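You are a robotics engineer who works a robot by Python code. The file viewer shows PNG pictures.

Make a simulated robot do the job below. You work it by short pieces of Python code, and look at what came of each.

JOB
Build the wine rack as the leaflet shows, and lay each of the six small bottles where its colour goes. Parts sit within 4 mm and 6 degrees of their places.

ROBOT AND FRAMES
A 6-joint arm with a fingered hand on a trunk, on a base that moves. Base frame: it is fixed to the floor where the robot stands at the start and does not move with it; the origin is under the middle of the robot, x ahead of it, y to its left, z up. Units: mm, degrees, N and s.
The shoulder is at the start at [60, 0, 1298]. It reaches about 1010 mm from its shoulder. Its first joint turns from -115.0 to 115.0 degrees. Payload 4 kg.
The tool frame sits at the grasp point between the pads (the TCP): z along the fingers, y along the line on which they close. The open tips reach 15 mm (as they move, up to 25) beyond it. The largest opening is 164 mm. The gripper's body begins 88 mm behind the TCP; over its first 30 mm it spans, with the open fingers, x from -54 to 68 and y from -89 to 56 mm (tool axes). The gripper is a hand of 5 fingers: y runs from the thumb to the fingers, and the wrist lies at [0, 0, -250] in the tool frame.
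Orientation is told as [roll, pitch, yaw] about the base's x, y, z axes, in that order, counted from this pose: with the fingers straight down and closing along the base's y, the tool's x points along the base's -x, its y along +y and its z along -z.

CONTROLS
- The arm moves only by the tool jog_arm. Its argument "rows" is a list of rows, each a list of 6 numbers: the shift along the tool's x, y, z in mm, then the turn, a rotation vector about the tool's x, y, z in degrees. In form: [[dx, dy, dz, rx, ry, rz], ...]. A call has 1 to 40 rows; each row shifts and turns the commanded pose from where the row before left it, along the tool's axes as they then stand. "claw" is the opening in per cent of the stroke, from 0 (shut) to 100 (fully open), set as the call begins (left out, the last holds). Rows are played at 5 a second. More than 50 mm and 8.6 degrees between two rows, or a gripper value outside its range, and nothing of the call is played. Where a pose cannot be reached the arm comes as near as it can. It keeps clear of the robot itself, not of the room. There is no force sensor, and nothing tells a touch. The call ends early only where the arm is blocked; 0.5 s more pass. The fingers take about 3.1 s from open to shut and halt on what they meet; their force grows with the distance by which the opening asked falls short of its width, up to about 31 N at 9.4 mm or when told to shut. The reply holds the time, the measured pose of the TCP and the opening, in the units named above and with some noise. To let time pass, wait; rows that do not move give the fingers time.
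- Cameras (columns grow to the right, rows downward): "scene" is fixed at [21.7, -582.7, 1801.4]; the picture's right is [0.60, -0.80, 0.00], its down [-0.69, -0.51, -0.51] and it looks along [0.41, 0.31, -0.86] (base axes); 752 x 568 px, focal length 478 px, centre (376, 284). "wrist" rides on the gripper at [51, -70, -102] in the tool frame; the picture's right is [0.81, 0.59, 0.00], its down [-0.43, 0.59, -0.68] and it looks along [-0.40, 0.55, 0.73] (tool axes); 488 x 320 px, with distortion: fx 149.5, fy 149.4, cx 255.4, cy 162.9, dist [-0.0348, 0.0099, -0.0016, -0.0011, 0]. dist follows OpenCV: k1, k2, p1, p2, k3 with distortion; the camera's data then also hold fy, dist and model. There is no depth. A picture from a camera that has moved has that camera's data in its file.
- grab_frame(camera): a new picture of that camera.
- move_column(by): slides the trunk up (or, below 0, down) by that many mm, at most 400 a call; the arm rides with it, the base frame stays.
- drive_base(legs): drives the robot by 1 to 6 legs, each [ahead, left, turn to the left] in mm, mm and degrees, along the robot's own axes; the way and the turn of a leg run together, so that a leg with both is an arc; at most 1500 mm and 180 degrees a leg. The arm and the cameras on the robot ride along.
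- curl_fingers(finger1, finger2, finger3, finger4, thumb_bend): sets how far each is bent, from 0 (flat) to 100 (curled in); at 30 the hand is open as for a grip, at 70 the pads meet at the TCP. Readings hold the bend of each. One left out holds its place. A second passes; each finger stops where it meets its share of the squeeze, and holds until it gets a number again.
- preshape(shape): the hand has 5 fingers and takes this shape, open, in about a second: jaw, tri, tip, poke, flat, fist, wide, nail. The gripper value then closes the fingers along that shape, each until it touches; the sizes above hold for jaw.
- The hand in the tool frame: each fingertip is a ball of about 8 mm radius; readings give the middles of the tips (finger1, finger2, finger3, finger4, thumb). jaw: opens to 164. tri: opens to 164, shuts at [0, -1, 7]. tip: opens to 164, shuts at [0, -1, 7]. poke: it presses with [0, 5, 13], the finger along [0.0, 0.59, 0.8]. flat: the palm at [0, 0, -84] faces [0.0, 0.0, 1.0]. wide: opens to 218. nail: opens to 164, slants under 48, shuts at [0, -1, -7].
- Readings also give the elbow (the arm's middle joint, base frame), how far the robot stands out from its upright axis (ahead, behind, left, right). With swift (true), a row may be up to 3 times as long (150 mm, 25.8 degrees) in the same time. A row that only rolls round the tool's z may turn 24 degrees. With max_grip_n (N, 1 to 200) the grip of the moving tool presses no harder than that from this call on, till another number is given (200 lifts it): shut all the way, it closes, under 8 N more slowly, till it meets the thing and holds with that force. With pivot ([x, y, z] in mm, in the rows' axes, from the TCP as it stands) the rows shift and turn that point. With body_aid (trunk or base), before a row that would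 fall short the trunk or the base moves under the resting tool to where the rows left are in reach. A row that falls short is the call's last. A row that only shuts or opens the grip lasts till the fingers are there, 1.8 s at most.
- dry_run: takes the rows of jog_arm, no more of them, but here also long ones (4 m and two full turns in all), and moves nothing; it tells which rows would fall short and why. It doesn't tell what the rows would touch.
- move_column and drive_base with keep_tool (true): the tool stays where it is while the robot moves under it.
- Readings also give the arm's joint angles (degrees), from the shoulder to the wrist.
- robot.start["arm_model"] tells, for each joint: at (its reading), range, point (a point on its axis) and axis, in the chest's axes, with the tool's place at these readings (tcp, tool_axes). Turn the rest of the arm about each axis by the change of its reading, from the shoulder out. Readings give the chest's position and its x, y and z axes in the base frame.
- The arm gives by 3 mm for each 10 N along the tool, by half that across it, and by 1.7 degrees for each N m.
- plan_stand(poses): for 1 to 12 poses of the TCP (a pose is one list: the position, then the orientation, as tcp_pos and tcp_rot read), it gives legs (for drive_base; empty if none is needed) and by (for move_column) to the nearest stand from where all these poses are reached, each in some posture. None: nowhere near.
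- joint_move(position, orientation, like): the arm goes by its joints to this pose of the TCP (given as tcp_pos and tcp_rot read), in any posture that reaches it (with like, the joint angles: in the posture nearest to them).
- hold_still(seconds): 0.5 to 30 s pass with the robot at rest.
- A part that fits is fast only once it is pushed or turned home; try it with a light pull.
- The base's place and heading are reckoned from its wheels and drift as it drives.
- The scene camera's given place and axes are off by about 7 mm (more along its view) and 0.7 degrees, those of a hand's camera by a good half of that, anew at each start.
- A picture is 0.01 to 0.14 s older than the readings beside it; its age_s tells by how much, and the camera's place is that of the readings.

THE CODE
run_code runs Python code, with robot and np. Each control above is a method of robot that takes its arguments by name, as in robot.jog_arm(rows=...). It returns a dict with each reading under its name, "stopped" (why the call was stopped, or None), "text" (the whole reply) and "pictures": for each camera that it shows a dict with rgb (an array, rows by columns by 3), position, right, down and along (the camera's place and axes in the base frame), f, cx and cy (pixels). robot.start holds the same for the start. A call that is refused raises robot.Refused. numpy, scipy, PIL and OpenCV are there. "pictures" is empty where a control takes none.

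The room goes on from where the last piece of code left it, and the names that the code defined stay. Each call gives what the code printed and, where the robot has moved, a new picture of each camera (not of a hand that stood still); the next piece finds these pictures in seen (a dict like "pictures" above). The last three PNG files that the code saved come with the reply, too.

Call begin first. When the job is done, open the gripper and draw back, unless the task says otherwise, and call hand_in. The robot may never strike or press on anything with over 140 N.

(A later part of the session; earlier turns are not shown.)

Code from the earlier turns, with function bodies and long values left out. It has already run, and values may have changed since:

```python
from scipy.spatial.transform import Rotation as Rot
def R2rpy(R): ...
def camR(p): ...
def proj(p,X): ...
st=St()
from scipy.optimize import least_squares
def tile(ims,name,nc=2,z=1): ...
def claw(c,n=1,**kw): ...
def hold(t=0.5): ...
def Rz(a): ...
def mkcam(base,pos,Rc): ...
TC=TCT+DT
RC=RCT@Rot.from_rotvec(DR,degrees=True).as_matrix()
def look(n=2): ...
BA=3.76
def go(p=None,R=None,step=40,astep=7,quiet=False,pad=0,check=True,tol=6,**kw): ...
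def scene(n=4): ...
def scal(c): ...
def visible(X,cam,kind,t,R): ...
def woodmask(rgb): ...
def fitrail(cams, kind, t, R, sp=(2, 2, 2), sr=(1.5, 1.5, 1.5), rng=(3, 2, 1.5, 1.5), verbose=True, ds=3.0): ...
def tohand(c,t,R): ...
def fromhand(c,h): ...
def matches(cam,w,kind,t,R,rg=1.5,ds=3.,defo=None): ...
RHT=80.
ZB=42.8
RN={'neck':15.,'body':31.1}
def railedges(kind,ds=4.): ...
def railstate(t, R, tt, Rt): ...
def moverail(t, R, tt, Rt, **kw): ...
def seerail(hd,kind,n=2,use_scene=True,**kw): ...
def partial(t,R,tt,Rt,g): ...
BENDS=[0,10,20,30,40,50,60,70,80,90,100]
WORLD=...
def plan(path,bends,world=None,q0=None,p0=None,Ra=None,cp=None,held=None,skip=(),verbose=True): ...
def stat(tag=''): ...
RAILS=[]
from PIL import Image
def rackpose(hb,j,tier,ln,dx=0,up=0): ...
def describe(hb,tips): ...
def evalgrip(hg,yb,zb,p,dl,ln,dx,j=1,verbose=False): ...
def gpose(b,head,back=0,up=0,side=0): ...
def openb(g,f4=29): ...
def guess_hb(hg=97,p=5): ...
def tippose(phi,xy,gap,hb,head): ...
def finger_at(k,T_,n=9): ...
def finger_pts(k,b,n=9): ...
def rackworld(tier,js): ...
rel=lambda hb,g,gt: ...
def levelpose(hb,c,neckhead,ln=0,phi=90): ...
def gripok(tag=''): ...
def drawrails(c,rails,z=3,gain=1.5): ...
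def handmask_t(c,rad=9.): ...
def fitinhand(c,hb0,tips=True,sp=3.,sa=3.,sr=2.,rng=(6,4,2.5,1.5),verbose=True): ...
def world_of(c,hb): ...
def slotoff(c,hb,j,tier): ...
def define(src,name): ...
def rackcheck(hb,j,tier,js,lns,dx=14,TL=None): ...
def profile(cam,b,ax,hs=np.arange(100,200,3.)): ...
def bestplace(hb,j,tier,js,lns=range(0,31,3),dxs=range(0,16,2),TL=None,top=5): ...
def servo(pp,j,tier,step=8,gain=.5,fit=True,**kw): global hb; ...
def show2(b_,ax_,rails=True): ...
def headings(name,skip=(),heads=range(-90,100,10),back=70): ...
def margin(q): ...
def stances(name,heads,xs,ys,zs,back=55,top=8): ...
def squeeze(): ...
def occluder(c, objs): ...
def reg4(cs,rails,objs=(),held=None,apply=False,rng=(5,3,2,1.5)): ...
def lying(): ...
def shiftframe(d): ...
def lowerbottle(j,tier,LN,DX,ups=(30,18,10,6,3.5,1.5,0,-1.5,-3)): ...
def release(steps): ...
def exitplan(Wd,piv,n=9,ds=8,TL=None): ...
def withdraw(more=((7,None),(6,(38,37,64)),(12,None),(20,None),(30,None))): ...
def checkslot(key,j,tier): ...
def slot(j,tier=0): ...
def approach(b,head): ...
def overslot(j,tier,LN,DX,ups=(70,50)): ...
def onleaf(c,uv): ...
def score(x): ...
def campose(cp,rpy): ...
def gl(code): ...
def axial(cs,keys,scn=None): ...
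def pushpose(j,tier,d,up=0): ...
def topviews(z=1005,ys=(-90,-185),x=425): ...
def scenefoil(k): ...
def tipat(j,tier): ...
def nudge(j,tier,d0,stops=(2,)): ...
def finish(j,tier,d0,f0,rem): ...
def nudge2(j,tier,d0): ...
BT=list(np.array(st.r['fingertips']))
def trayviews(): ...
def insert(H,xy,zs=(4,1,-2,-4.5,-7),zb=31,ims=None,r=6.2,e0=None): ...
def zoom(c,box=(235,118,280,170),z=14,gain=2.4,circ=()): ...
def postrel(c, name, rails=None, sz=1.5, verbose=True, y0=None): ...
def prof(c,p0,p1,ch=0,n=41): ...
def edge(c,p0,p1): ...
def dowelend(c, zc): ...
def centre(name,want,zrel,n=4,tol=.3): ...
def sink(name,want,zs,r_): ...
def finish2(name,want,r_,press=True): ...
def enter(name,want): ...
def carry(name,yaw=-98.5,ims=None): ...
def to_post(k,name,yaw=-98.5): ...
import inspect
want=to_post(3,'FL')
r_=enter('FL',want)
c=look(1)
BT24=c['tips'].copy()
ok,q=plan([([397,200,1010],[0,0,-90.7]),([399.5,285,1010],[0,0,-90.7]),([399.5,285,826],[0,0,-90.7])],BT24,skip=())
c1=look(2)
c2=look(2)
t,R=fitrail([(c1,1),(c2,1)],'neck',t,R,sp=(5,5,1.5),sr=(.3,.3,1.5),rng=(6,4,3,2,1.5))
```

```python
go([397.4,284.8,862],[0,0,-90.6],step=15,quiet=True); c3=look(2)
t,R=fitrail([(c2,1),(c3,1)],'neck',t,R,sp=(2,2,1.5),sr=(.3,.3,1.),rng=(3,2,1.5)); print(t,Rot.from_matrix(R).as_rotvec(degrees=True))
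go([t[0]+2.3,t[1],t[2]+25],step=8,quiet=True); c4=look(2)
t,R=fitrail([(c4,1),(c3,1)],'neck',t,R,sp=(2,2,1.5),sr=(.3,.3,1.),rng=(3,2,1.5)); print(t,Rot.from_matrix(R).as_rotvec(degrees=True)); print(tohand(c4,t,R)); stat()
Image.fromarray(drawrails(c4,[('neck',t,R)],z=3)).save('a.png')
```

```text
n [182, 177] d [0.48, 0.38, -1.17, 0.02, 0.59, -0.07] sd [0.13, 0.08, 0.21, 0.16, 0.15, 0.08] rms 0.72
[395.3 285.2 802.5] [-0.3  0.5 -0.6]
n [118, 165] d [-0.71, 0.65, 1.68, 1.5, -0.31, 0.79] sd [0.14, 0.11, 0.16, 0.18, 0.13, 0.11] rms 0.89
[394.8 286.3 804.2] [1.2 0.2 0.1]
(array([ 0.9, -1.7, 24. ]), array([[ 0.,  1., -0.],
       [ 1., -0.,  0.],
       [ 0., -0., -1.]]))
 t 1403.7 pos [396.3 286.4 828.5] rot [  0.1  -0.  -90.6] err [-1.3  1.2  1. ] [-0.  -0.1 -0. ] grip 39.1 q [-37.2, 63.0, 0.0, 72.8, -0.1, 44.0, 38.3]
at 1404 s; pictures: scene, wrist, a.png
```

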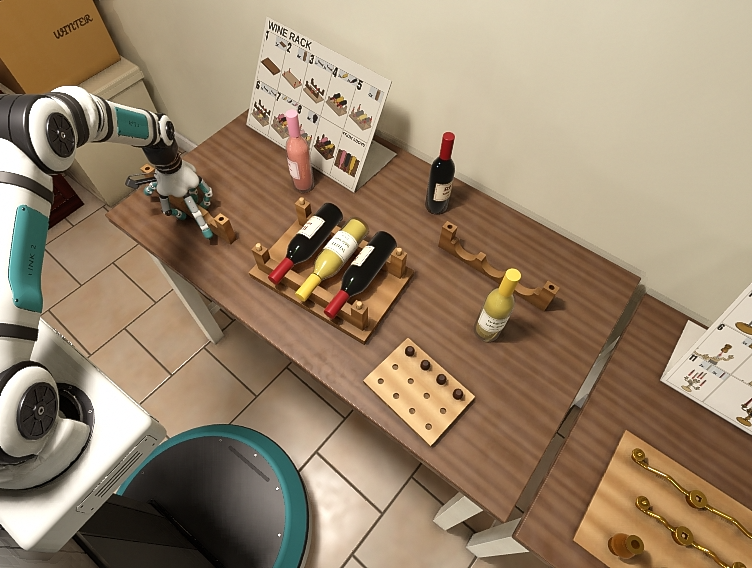

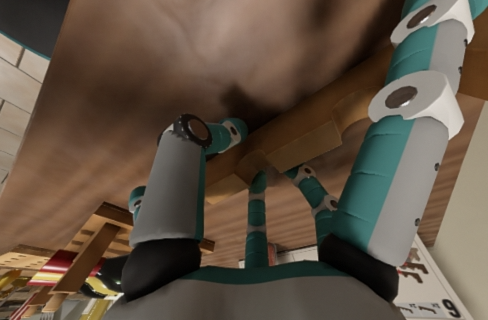

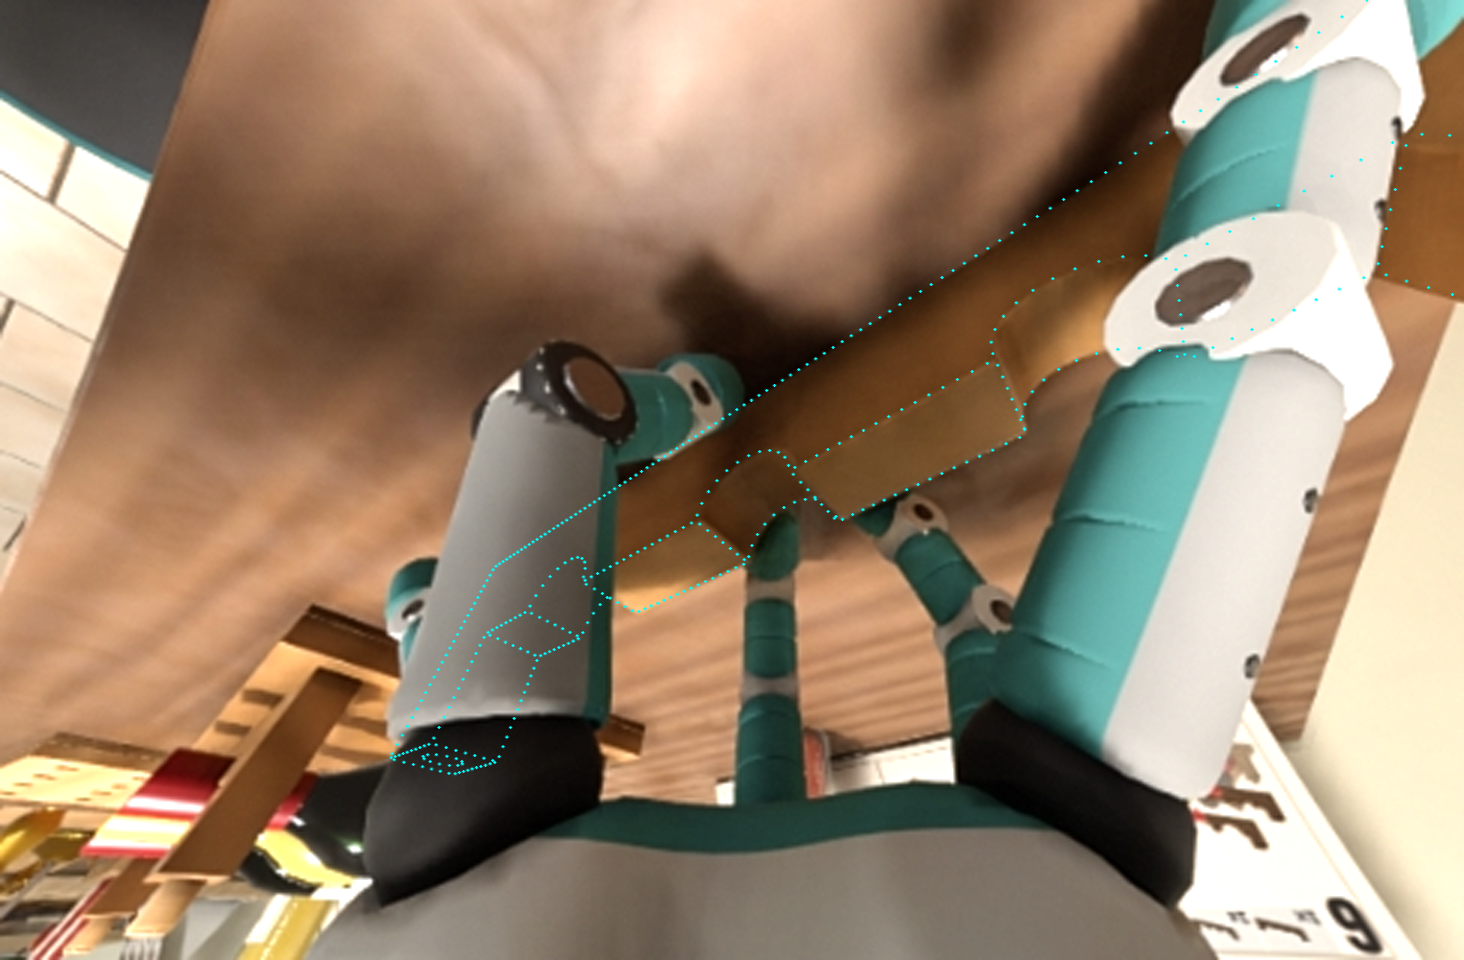

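```python
hd=tohand(c4,t,R)
claw(0,3,max_grip_n=10); hold(.8); claw(0,2,max_grip_n=200); hold(.8); stat()
t,R,hd=seerail(hd,'neck',2,use_scene=False); print(hd[0],Rot.from_matrix(R).as_rotvec(degrees=True))
go(st.p+[0,0,30],step=6,quiet=True); hold(.5)
t,R,hd=seerail(hd,'neck',2,use_scene=True,rng=(4,2.5,1.5,1.5),sr=2); print(hd[0],t,Rot.from_matrix(R).as_rotvec(degrees=True)); print(st.c['tips'])
Image.fromarray(drawrails(st.c,[('neck',t,R)],z=3)).save('a.png')
```

```text
t 1408.7 pos [396.4 285.  829.1] rot [  0.1  -0.  -90.6] err [-1.2 -0.2  1.6] [-0.  -0.1 -0. ] grip 21.8 q [-37.2, 62.9, 0.0, 72.9, -0.1, 44.0, 38.3] 
n [110, 0] d [-0.2, 0.39, -0.31, -0.65, -1.68, -0.44] hand [0.01, -0.02, 0.02] sd [0.48, 0.45, 0.5, 0.18, 0.19, 0.15]
[ 1.1 -1.3 24.4] [ 0.5 -1.5 -0.3]
n [105, 258] d [0.71, -0.43, -0.12, -0.22, 0.71, -0.64] hand [1.05, -0.42, -0.11] sd [0.23, 0.37, 0.38, 0.13, 0.17, 0.09]
[ 1.  -1.9 24.4] [395.8 285.5 833.6] [ 0.3 -0.8 -0.9]
[[ 89.  -29.2   4.8]
 [ 10.5  13.2   5.2]
 [ -9.   14.3   5.8]
 [-89.5 -29.8   5.3]
 [  0.  -16.4   5.3]]
at 1412 s; pictures: scene, wrist, a.png
```

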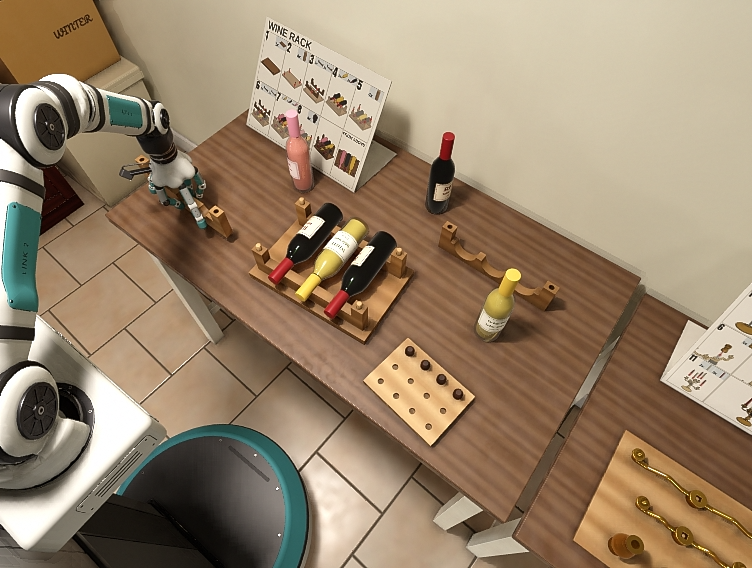

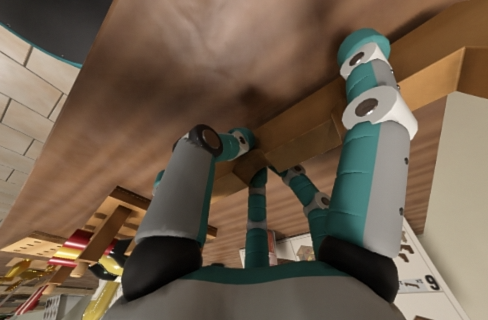

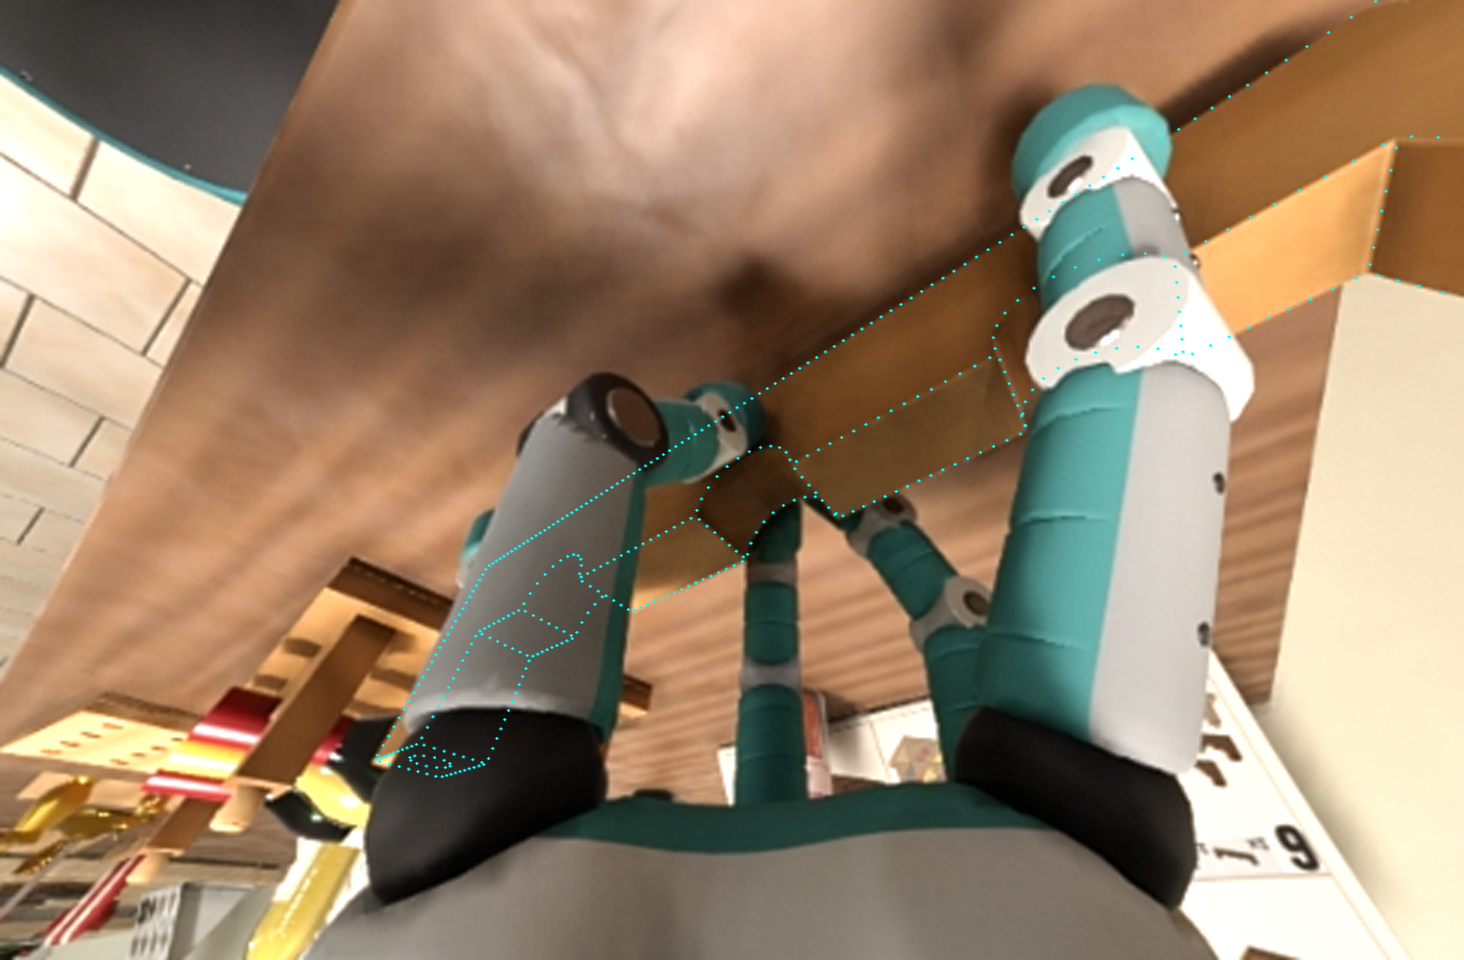

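```python
WORLD.pop('c',None)
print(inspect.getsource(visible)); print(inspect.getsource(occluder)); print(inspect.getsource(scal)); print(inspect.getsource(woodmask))
TT=RAILS[0][1]+RAILS[0][2]@[0,0,80]; RT=Rz(BA); print(TT,Rot.from_matrix(RAILS[0][2]).as_rotvec(degrees=True),Rot.from_matrix(RAILS[1][2]).as_rotvec(degrees=True))
go([st.p[0],st.p[1],990],step=20,quiet=True)
t,R=st.p+st.R@hd[0],st.R@hd[1]
BR_=st.c['tips'].copy(); X_,_=railedges('neck',10.); heldp=np.c_[X_@hd[1].T+hd[0],np.zeros(len(X_))]
dR=RT@R.T; pT=TT+dR@(st.p-t); RTT=dR@st.R; print(pT,R2rpy(RTT))
ok,q=plan([(pT+[0,0,60],RTT),(pT+[0,0,18],RTT),(pT+[0,0,1],RTT)],BR_,held=heldp)
go(pT+[0,0,60],RTT,step=25,quiet=True); hold(.5)
t,R,hd=seerail(hd,'neck',2); railstate(t,R,TT,RT); print(hd[0])
tile([drawrails(st.c,RAILS+[('neck',t,R)],z=2),drawrails(st.s,RAILS+[('neck',t,R)],z=4)[600:1400,800:1800]],'a.png')
```

```text
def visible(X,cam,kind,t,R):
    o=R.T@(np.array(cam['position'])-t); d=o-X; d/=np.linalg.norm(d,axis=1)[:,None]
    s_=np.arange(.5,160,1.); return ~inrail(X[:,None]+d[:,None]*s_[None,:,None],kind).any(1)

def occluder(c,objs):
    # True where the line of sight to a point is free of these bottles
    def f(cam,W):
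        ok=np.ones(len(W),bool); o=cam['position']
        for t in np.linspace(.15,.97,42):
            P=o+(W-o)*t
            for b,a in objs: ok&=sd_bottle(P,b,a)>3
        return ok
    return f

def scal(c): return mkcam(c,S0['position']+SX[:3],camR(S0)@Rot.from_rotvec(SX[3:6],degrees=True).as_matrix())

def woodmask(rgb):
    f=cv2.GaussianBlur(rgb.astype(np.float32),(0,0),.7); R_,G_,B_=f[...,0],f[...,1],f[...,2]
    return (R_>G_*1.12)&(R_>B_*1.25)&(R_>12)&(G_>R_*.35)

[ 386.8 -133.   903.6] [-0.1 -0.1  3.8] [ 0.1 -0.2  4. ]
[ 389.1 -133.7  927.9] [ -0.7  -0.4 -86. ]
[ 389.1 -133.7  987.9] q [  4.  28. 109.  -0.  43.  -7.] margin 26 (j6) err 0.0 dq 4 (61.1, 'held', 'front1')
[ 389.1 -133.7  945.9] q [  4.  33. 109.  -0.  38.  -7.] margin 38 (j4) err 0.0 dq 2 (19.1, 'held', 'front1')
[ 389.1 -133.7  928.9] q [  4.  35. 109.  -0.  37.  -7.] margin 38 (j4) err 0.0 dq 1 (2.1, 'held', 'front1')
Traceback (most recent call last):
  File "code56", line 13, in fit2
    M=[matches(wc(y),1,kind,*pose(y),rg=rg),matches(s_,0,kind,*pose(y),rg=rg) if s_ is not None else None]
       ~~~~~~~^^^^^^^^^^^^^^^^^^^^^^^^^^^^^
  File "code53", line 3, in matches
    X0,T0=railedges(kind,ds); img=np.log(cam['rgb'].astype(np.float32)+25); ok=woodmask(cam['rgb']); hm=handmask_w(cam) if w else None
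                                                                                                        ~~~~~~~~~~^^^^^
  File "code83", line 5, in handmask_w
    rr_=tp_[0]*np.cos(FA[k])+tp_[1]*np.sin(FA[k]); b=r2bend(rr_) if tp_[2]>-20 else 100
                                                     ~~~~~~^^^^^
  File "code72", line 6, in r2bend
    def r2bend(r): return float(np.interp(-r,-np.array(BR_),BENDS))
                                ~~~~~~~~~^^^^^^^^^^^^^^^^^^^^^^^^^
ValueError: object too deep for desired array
at 1419 s; pictures: scene, wrist
```

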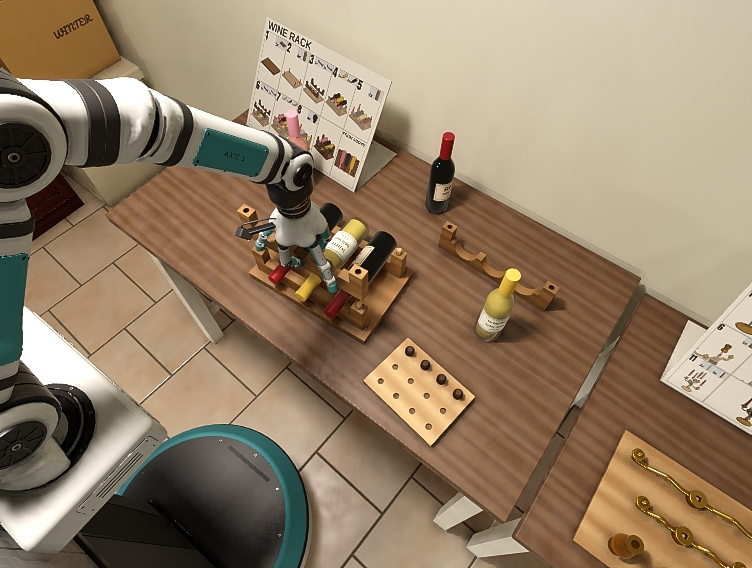

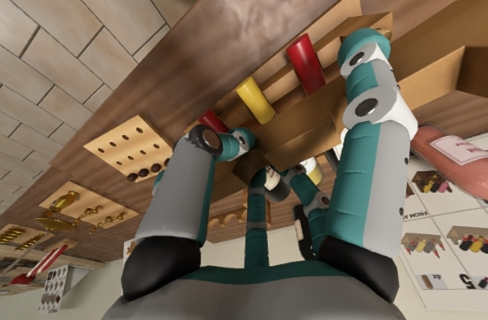

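```python
import linecache
TIPS_RAIL=BR_.copy()
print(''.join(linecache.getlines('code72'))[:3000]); print(BENDS); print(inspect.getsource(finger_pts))
```

```text
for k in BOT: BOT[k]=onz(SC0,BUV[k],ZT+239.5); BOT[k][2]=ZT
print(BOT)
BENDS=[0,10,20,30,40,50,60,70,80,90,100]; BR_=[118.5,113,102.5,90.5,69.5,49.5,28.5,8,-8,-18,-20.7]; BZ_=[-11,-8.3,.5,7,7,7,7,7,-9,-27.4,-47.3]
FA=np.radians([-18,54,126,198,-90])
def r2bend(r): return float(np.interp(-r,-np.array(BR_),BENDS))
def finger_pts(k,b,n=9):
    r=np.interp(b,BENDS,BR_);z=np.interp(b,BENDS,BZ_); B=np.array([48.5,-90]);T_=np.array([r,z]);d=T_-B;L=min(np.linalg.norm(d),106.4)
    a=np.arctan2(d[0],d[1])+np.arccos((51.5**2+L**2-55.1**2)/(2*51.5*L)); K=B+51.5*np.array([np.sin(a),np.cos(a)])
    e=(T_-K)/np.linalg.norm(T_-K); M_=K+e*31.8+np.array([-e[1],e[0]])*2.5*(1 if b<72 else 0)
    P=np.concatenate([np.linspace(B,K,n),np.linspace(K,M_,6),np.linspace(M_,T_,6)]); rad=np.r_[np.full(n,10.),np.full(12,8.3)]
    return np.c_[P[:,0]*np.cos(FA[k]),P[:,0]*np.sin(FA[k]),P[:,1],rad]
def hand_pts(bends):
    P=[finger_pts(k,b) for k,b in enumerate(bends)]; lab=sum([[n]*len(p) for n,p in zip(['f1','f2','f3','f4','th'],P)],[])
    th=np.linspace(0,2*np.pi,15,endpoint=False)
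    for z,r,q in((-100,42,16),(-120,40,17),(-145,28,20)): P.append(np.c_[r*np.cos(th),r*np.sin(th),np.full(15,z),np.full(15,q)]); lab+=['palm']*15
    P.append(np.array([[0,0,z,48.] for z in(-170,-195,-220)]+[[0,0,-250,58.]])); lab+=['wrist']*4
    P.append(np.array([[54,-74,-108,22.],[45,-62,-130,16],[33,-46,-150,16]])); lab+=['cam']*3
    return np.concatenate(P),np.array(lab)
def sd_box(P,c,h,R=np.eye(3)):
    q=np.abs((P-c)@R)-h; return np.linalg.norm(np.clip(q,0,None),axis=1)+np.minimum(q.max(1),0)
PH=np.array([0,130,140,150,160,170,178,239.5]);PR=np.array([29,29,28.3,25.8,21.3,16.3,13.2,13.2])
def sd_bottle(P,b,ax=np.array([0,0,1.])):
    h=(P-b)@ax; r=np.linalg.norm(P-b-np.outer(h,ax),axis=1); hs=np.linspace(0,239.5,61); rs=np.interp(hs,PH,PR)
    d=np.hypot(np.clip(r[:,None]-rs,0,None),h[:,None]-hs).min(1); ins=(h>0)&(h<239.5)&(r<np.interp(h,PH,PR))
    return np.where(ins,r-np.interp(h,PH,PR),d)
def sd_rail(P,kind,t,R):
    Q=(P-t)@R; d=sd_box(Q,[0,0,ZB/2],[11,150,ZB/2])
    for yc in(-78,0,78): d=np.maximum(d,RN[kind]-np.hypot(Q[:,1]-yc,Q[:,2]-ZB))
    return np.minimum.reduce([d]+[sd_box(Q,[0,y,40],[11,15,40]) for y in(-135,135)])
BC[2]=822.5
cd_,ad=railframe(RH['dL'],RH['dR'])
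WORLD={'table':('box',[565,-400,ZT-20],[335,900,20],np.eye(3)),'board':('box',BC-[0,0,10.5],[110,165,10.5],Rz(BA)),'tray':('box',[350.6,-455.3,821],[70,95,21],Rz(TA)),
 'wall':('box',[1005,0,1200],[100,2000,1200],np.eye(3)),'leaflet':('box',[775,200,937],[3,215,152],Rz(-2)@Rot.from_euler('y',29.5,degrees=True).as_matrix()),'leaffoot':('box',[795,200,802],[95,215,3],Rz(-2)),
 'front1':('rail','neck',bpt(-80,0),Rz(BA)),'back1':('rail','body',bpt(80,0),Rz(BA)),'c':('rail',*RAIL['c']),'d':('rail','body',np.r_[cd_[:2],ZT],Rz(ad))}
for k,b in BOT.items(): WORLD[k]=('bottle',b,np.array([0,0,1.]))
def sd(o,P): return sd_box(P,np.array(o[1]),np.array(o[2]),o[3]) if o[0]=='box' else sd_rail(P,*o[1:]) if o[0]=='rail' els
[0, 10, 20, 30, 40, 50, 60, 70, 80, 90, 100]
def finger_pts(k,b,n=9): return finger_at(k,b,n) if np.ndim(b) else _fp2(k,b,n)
at 1419 s; pictures: none, as the robot has not moved
```

```python
import re
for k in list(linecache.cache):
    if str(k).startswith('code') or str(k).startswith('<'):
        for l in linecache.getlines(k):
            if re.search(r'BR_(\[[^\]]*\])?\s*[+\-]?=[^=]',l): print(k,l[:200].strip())
BR_=[118.5,113,102.5,90.5,69.5,49.5,28.5,8,-8,-18,-20.7]
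t,R,hd=seerail(hd,'neck',2); railstate(t,R,TT,RT); print(hd[0])
tile([drawrails(st.c,RAILS+[('neck',t,R)],z=2),drawrails(st.s,RAILS+[('neck',t,R)],z=4)[700:1400,880:1780]],'a.png')
```

```text
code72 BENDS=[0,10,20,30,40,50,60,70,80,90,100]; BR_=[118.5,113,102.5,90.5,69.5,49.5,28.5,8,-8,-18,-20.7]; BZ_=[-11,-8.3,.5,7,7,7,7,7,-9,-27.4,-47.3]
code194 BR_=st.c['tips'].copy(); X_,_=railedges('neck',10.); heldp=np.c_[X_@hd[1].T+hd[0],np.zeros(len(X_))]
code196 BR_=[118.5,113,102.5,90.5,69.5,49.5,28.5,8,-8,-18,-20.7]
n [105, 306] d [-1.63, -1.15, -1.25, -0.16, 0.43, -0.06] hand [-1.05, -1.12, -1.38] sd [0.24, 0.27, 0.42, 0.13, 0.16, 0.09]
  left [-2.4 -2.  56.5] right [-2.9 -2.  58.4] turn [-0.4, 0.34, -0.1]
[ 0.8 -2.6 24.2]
at 1420 s; pictures: scene, wrist, a.png
```

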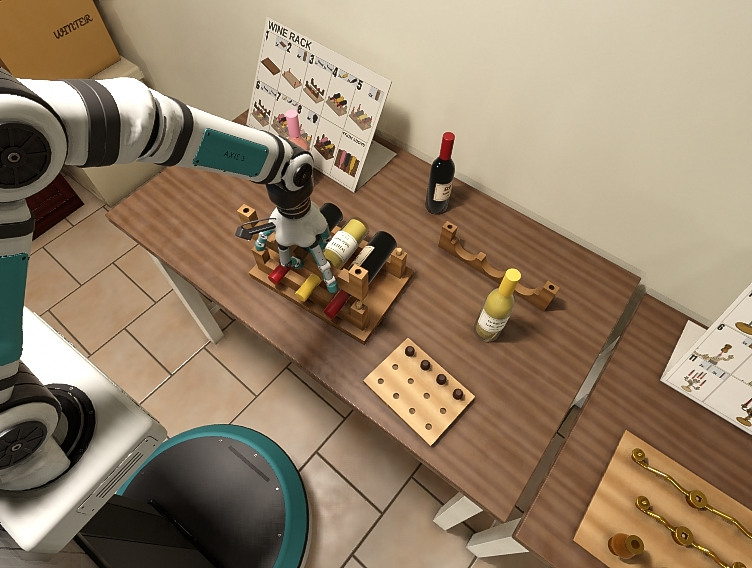

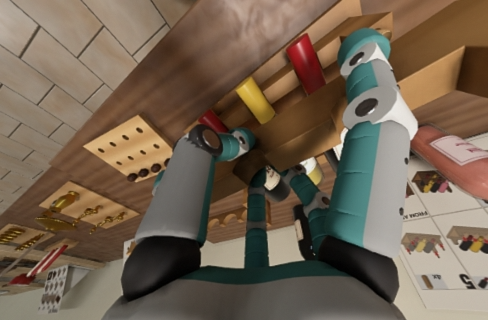

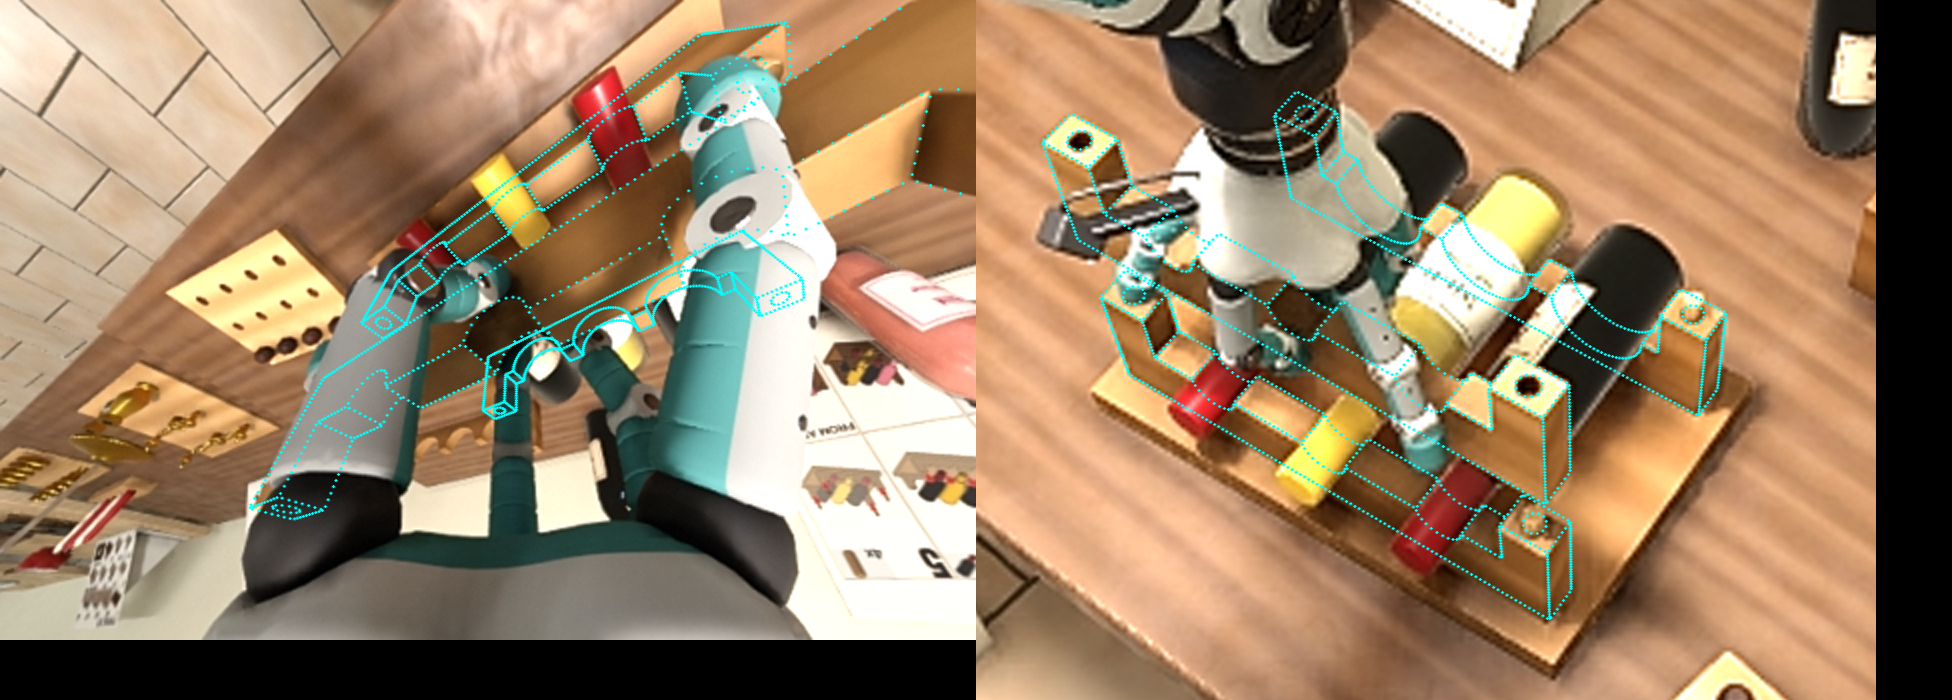

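```python
def fit3(c,s_,kind,t0,Rr,rails,sp=2.,sr=1.,rng=(2.5,1.5,1.5),verbose=True,hs=1.5):
    # held rail, hand and scene camera against the rails that stand
    y=np.zeros(14); pv=np.array([0,0,20.]); oc=occluder(c,lying())
    def wc(y):
        E=Rot.from_rotvec(y[9:12],degrees=True).as_matrix(); p=c['tp']+y[6:9]; R=E@c['tR']; d=mkcam(c,p+R@TC,R@RC); d['tp'],d['tR']=p,R; return d
    h0=tohand(c,t0,Rr)
    def pose(y):
        d=wc(y); ta,Ra=d['tp']+d['tR']@h0[0],d['tR']@h0[1]; Rn=Ra@Rot.from_rotvec(y[3:6],degrees=True).as_matrix(); return ta+Ra@(y[:3]+pv)-Rn@pv,Rn
    def sc(y): return mkcam(s_,s_['position'],camR(s_)@Rot.from_rotvec([y[12],y[13],0],degrees=True).as_matrix())
    for rg in rng:
        t,R=pose(y); M=[]
        for w,cam in ((1,wc(y)),(0,sc(y))):
            m=matches(cam,w,kind,t,R,rg=rg)
            if m: M.append((w,None,m[1:]))
            for kd,tl,Rl in rails:
                m=matches(cam,w,kd,tl,Rl,rg=rg)
                if not m: continue
                W=m[1]@Rl.T+tl; k=oc(cam,W)
                for o in ([0,0,0],[2,0,0],[-2,0,0],[0,2,0],[0,-2,0]): k&=visible((W-t)@R+o,cam,kind,t,R)
                if k.sum()>2: M.append((w,W[k],[a[k] for a in m[1:]]))
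        def f(y):
            t,R=pose(y); cams={1:wc(y),0:sc(y)}; out=[]
            for w,W,m in M:
                r_=((proj(cams[w],m[0]@R.T+t if W is None else W)-m[1])*m[2]).sum(1)*m[3]/.6; out.append(np.sign(r_)*np.sqrt(np.log1p(r_**2)))
            return np.concatenate(out+[y[:3]/sp,y[3:6]/sr,y[6:9]/hs,y[9:12]/.12,y[12:]/.04])
        so=least_squares(f,y); y=so.x
    if verbose: print('n',[(w,W is None,len(m[0])) for w,W,m in M],'d',np.round(y[:6],2).tolist(),'hand',np.round(y[6:12],2).tolist(),'scene',np.round(y[12:],3).tolist(),'rms %.2f'%np.sqrt(np.mean(so.fun**2)))
    return (*pose(y),wc(y),sc(y))
def see3(hd,kind,n=2,**kw):
    c=look(n); s_=scal(scene(n+1)); t,R=fromhand(c,hd); t,R,c,s_=fit3(c,s_,kind,t,R,RAILS,**kw); st.c,st.s=c,s_
    return t,R,tohand(c,t,R)
def show3(kind,t,R,box=(700,1400,880,1780)):
    tile([drawrails(st.c,RAILS+[(kind,t,R)],z=2),drawrails(st.s,RAILS+[(kind,t,R)],z=4)[box[0]:box[1],box[2]:box[3]]],'a.png')
t,R,hd=see3(hd,'neck',rng=(3,2,1.5,1.5)); railstate(t,R,TT,RT); print(hd[0])
moverail(t,R,*partial(t,R,TT+[0,0,24],RT,.9),step=8,quiet=True); hold(.5)
t,R,hd=see3(hd,'neck',rng=(3,2,1.5,1.5)); railstate(t,R,TT,RT); print(hd[0])
t,R,hd=see3(hd,'neck'); railstate(t,R,TT,RT); print(hd[0])
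t2,R2,_=seerail(hd,'neck'); railstate(t2,R2,TT,RT)
show3('neck',t,R)
```

```text
n [(1, True, 102), (1, False, 167), (1, False, 28), (0, True, 308), (0, False, 353), (0, False, 224)] d [-0.06, 0.07, 0.08, -0.11, 0.08, -0.08] hand [-0.23, -1.06, -0.85, 0.27, -0.13, 0.07] scene [0.056, 0.033] rms 0.45
  left [-1.8 -1.9 57.5] right [-1.8 -1.9 58.7] turn [-0.26, 0.3, -0.01]
[ 0.8 -2.7 24.1]
n [(1, True, 108), (1, False, 138), (1, False, 37), (0, True, 314), (0, False, 291), (0, False, 245)] d [0.08, -0.1, -0.08, 0.09, 0.07, 0.02] hand [-0.18, -0.51, -0.88, 0.22, -0.16, 0.05] scene [0.05, 0.034] rms 0.48
  left [-0.   2.  25.4] right [ 0.3  2.  23. ] turn [0.49, 0.35, 0.08]
[ 0.8 -2.6 24.2]
n [(1, True, 109), (1, False, 136), (1, False, 36), (0, True, 314), (0, False, 290), (0, False, 250)] d [0.02, -0.01, -0.03, 0.02, 0.01, 0.02] hand [-0.19, -0.51, -0.88, 0.22, -0.16, 0.04] scene [0.049, 0.035] rms 0.48
  left [-0.1  2.  25.4] right [ 0.3  2.  23. ] turn [0.51, 0.37, 0.09]
[ 0.8 -2.6 24.3]
n [107, 309] d [-1.15, -0.83, -1.12, -0.07, -0.12, -0.14] hand [-1.07, -0.94, -1.21] sd [0.25, 0.27, 0.43, 0.13, 0.17, 0.09]
  left [-0.6  1.5 24.5] right [-1.1  1.5 23.4] turn [0.24, 0.42, -0.1]
at 1424 s; pictures: scene, wrist, a.png
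```

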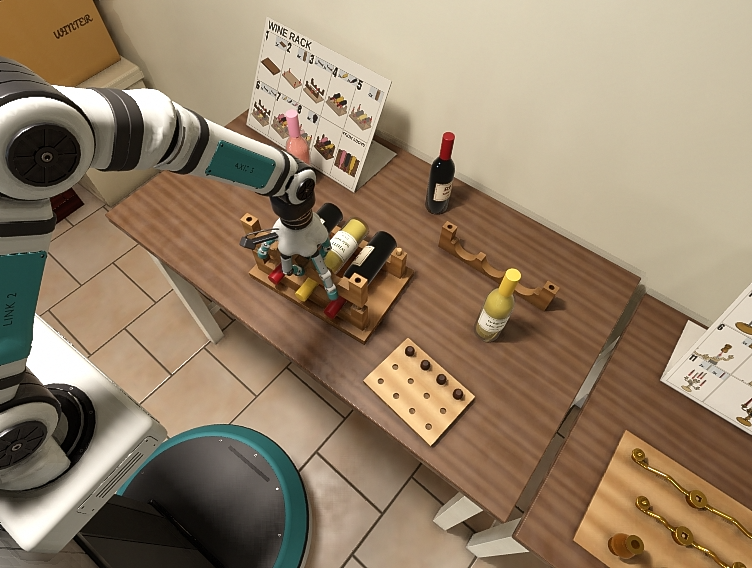

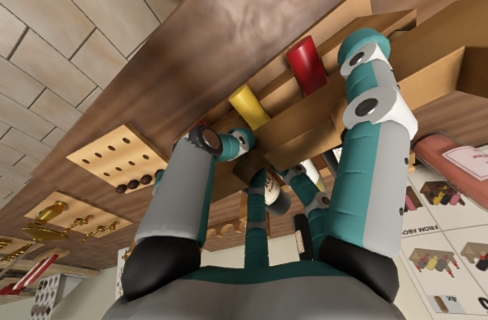

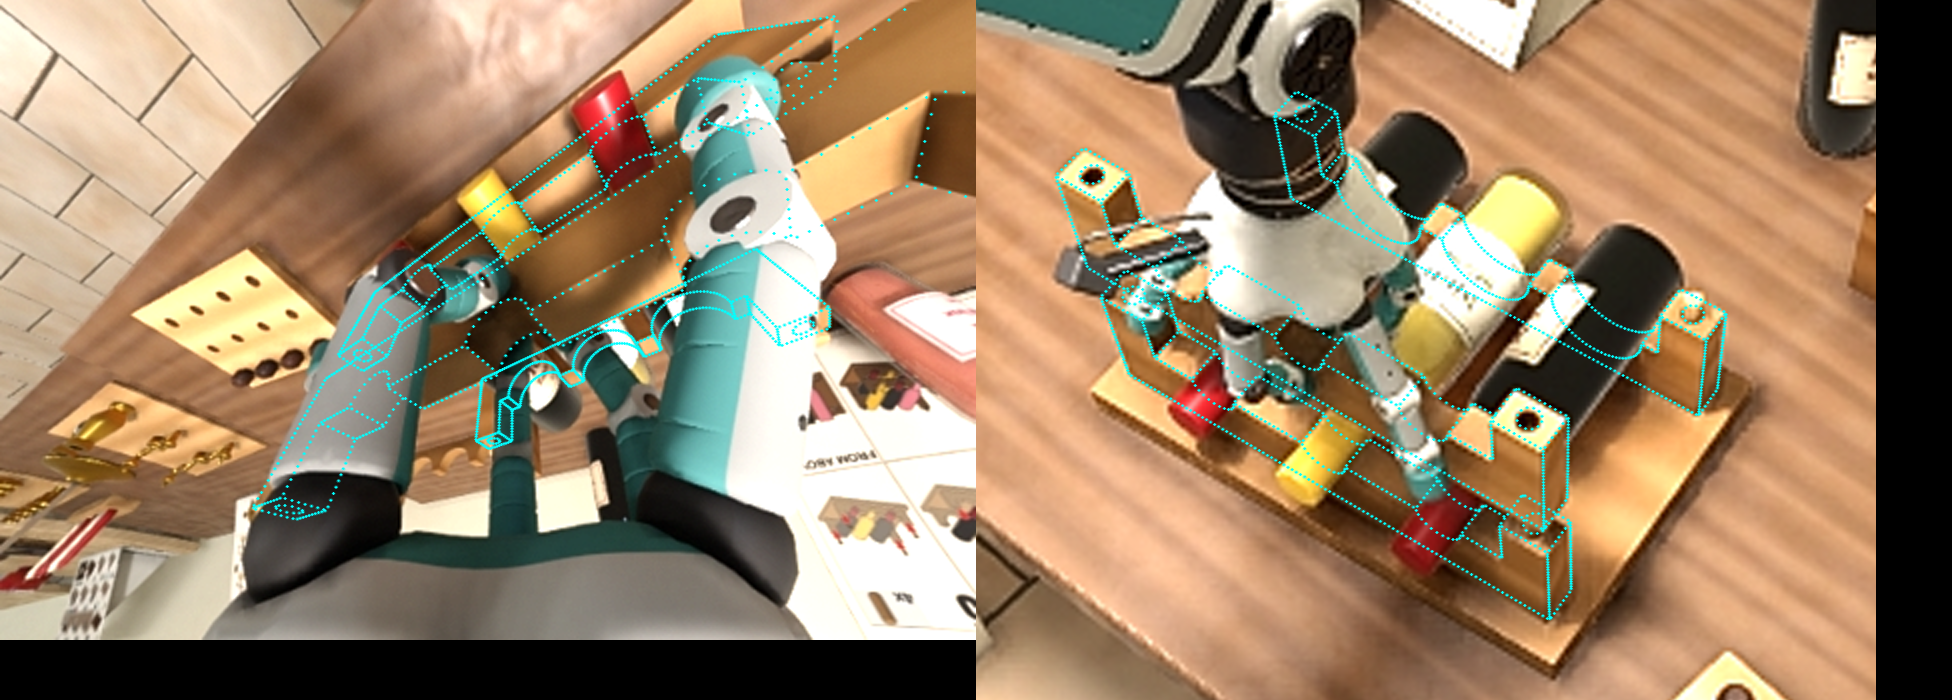

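```python
def align3(t,R,hd,kind,TT,RT,h,n=4,tol=.6,g=.6):
    for i in range(n):
        tt,Rt=partial(t,R,TT+[0,0,h],RT,g); tt[2]=t[2]+(TT[2]+h-t[2])*(1 if i==0 else .6)
        moverail(t,R,tt,Rt,step=3,quiet=True); hold(.5); t,R,hd=see3(hd,kind,verbose=False); o=railstate(t,R,TT,RT)
        if max(np.linalg.norm(o[0][:2]),np.linalg.norm(o[1][:2]))<tol and abs(o[0][2]-o[1][2])<2: break
    return t,R,hd
t,R,hd=align3(t,R,hd,'neck',TT,RT,18.5,n=5)
show3('neck',t,R)
```

```text
left [-0.2 -0.1 18.8] right [-0.5 -0.1 18.4] turn [0.08, 0.85, -0.05]
at 1426 s; pictures: scene, wrist, a.png
```

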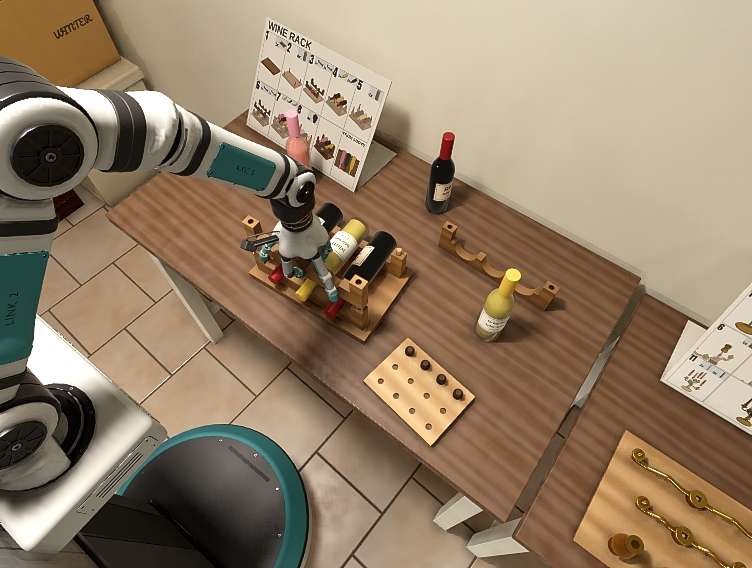

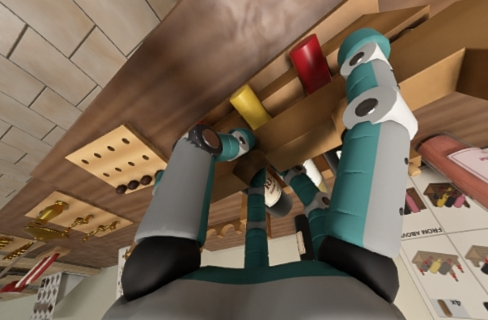

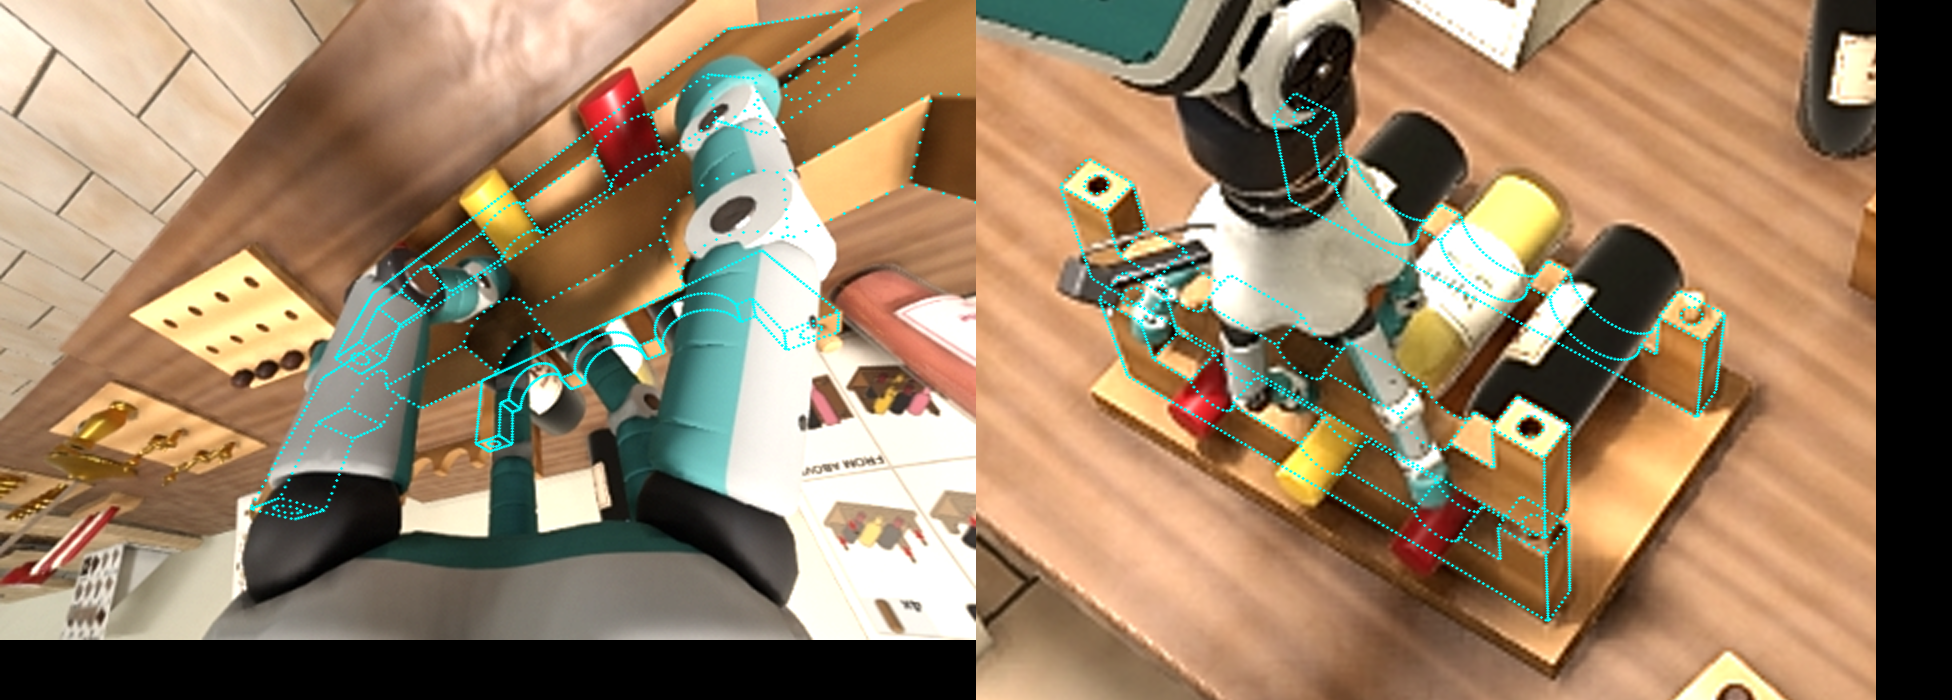

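```python
def down3(t,R,hd,kind,TT,RT,steps):
    for dz in steps:
        z0=t[2]; e=np.r_[(TT-t)[:2],0]; e=e*.4*(np.linalg.norm(e)>.4)
        go(st.p+e-[0,0,dz],step=1.5,quiet=True); hold(.5); t,R,hd=see3(hd,kind,verbose=False); o=railstate(t,R,TT,RT); print('   sank %.1f of %.1f'%(z0-t[2],dz),'in hand',hd[0])
        if abs(o[0][2]-o[1][2])>4 or z0-t[2]<dz-2.2: break
    return t,R,hd
t,R,hd=down3(t,R,hd,'neck',TT,RT,(2.5,2.5,2.5,3))
show3('neck',t,R)
```

```text
left [-0.2  0.5 16.7] right [-0.3  0.5 16.4] turn [0.08, 0.87, -0.03]
   sank 2.0 of 2.5 in hand [ 0.8 -2.7 24.1]
  left [ 0.5  0.1 14.4] right [-0.   0.1 14.7] turn [-0.06, 1.14, -0.11]
   sank 2.0 of 2.5 in hand [ 0.7 -2.7 24.1]
  left [-0.  -0.4 12.1] right [-0.7 -0.4 11.6] turn [0.11, 1.26, -0.15]
   sank 2.6 of 2.5 in hand [ 0.7 -2.9 23.9]
  left [ 0.7 -0.7  7.4] right [-0.3 -0.7  8.5] turn [-0.25, 1.09, -0.21]
   sank 4.0 of 3.0 in hand [ 0.8 -2.8 23.9]
at 1434 s; pictures: scene, wrist, a.png
```

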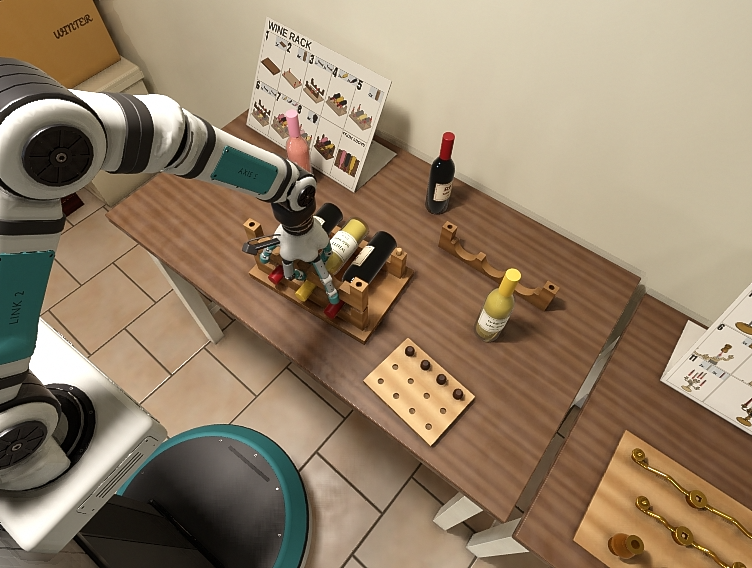

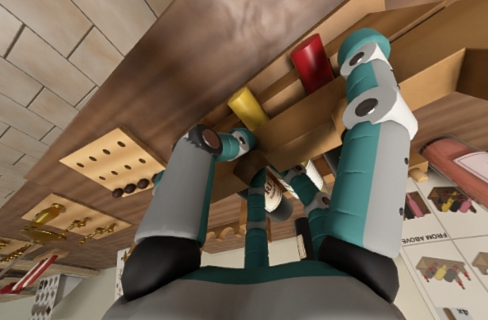

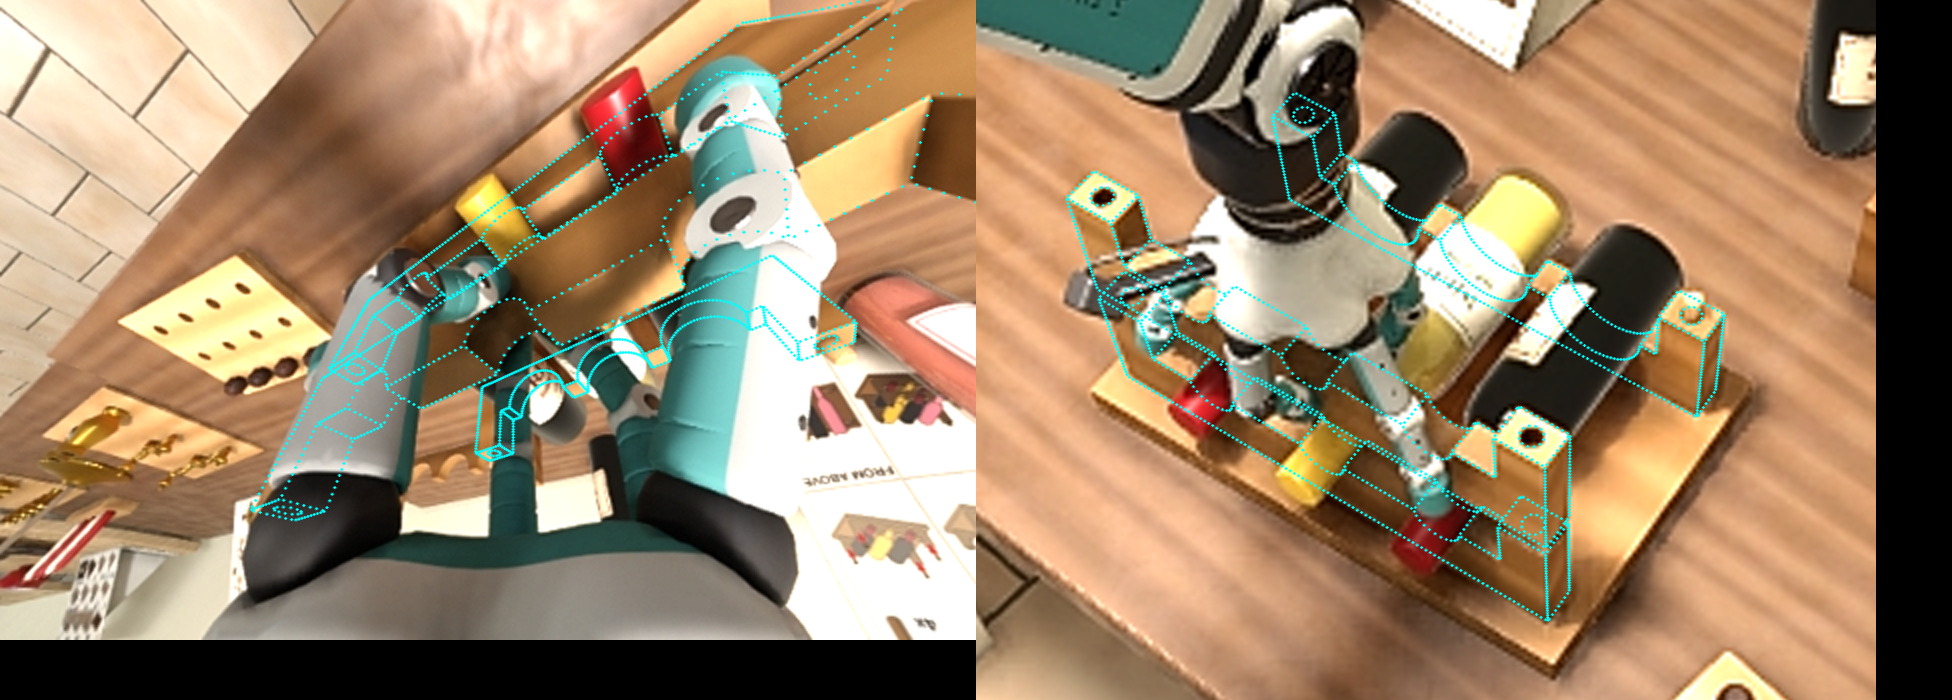

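```python
go(st.p+[0,.3,0],Rot.from_rotvec(RT@[0.1,-.6,.15],degrees=True).as_matrix()@st.R,quiet=True)
t,R,hd=down3(t,R,hd,'neck',TT,RT,(3,3,3))
show3('neck',t,R); stat()
```

```text
left [0.5 0.2 5.4] right [-0.1  0.2  6.9] turn [-0.31, 0.82, -0.14]
   sank 1.8 of 3.0 in hand [ 0.7 -3.  23.9]
  left [0.2 0.1 2.6] right [-0.3  0.1  3.7] turn [-0.23, 0.74, -0.11]
   sank 2.9 of 3.0 in hand [ 0.8 -3.  23.9]
  left [0.1 0.4 2.8] right [-0.6  0.4  1.7] turn [0.24, 0.56, -0.13]
   sank 0.9 of 3.0 in hand [ 0.9 -2.9 23.6]
 t 1440.4 pos [ 389.7 -130.8  930.6] rot [  0.3  -0.4 -86. ] err [-0.9  1.7  1.9] [-0.1  0.1 -0.1] grip 21.5 q [2.9, 34.5, 0.0, 109.6, -0.5, 35.4, -6.0]
at 1440 s; pictures: scene, wrist, a.png
```

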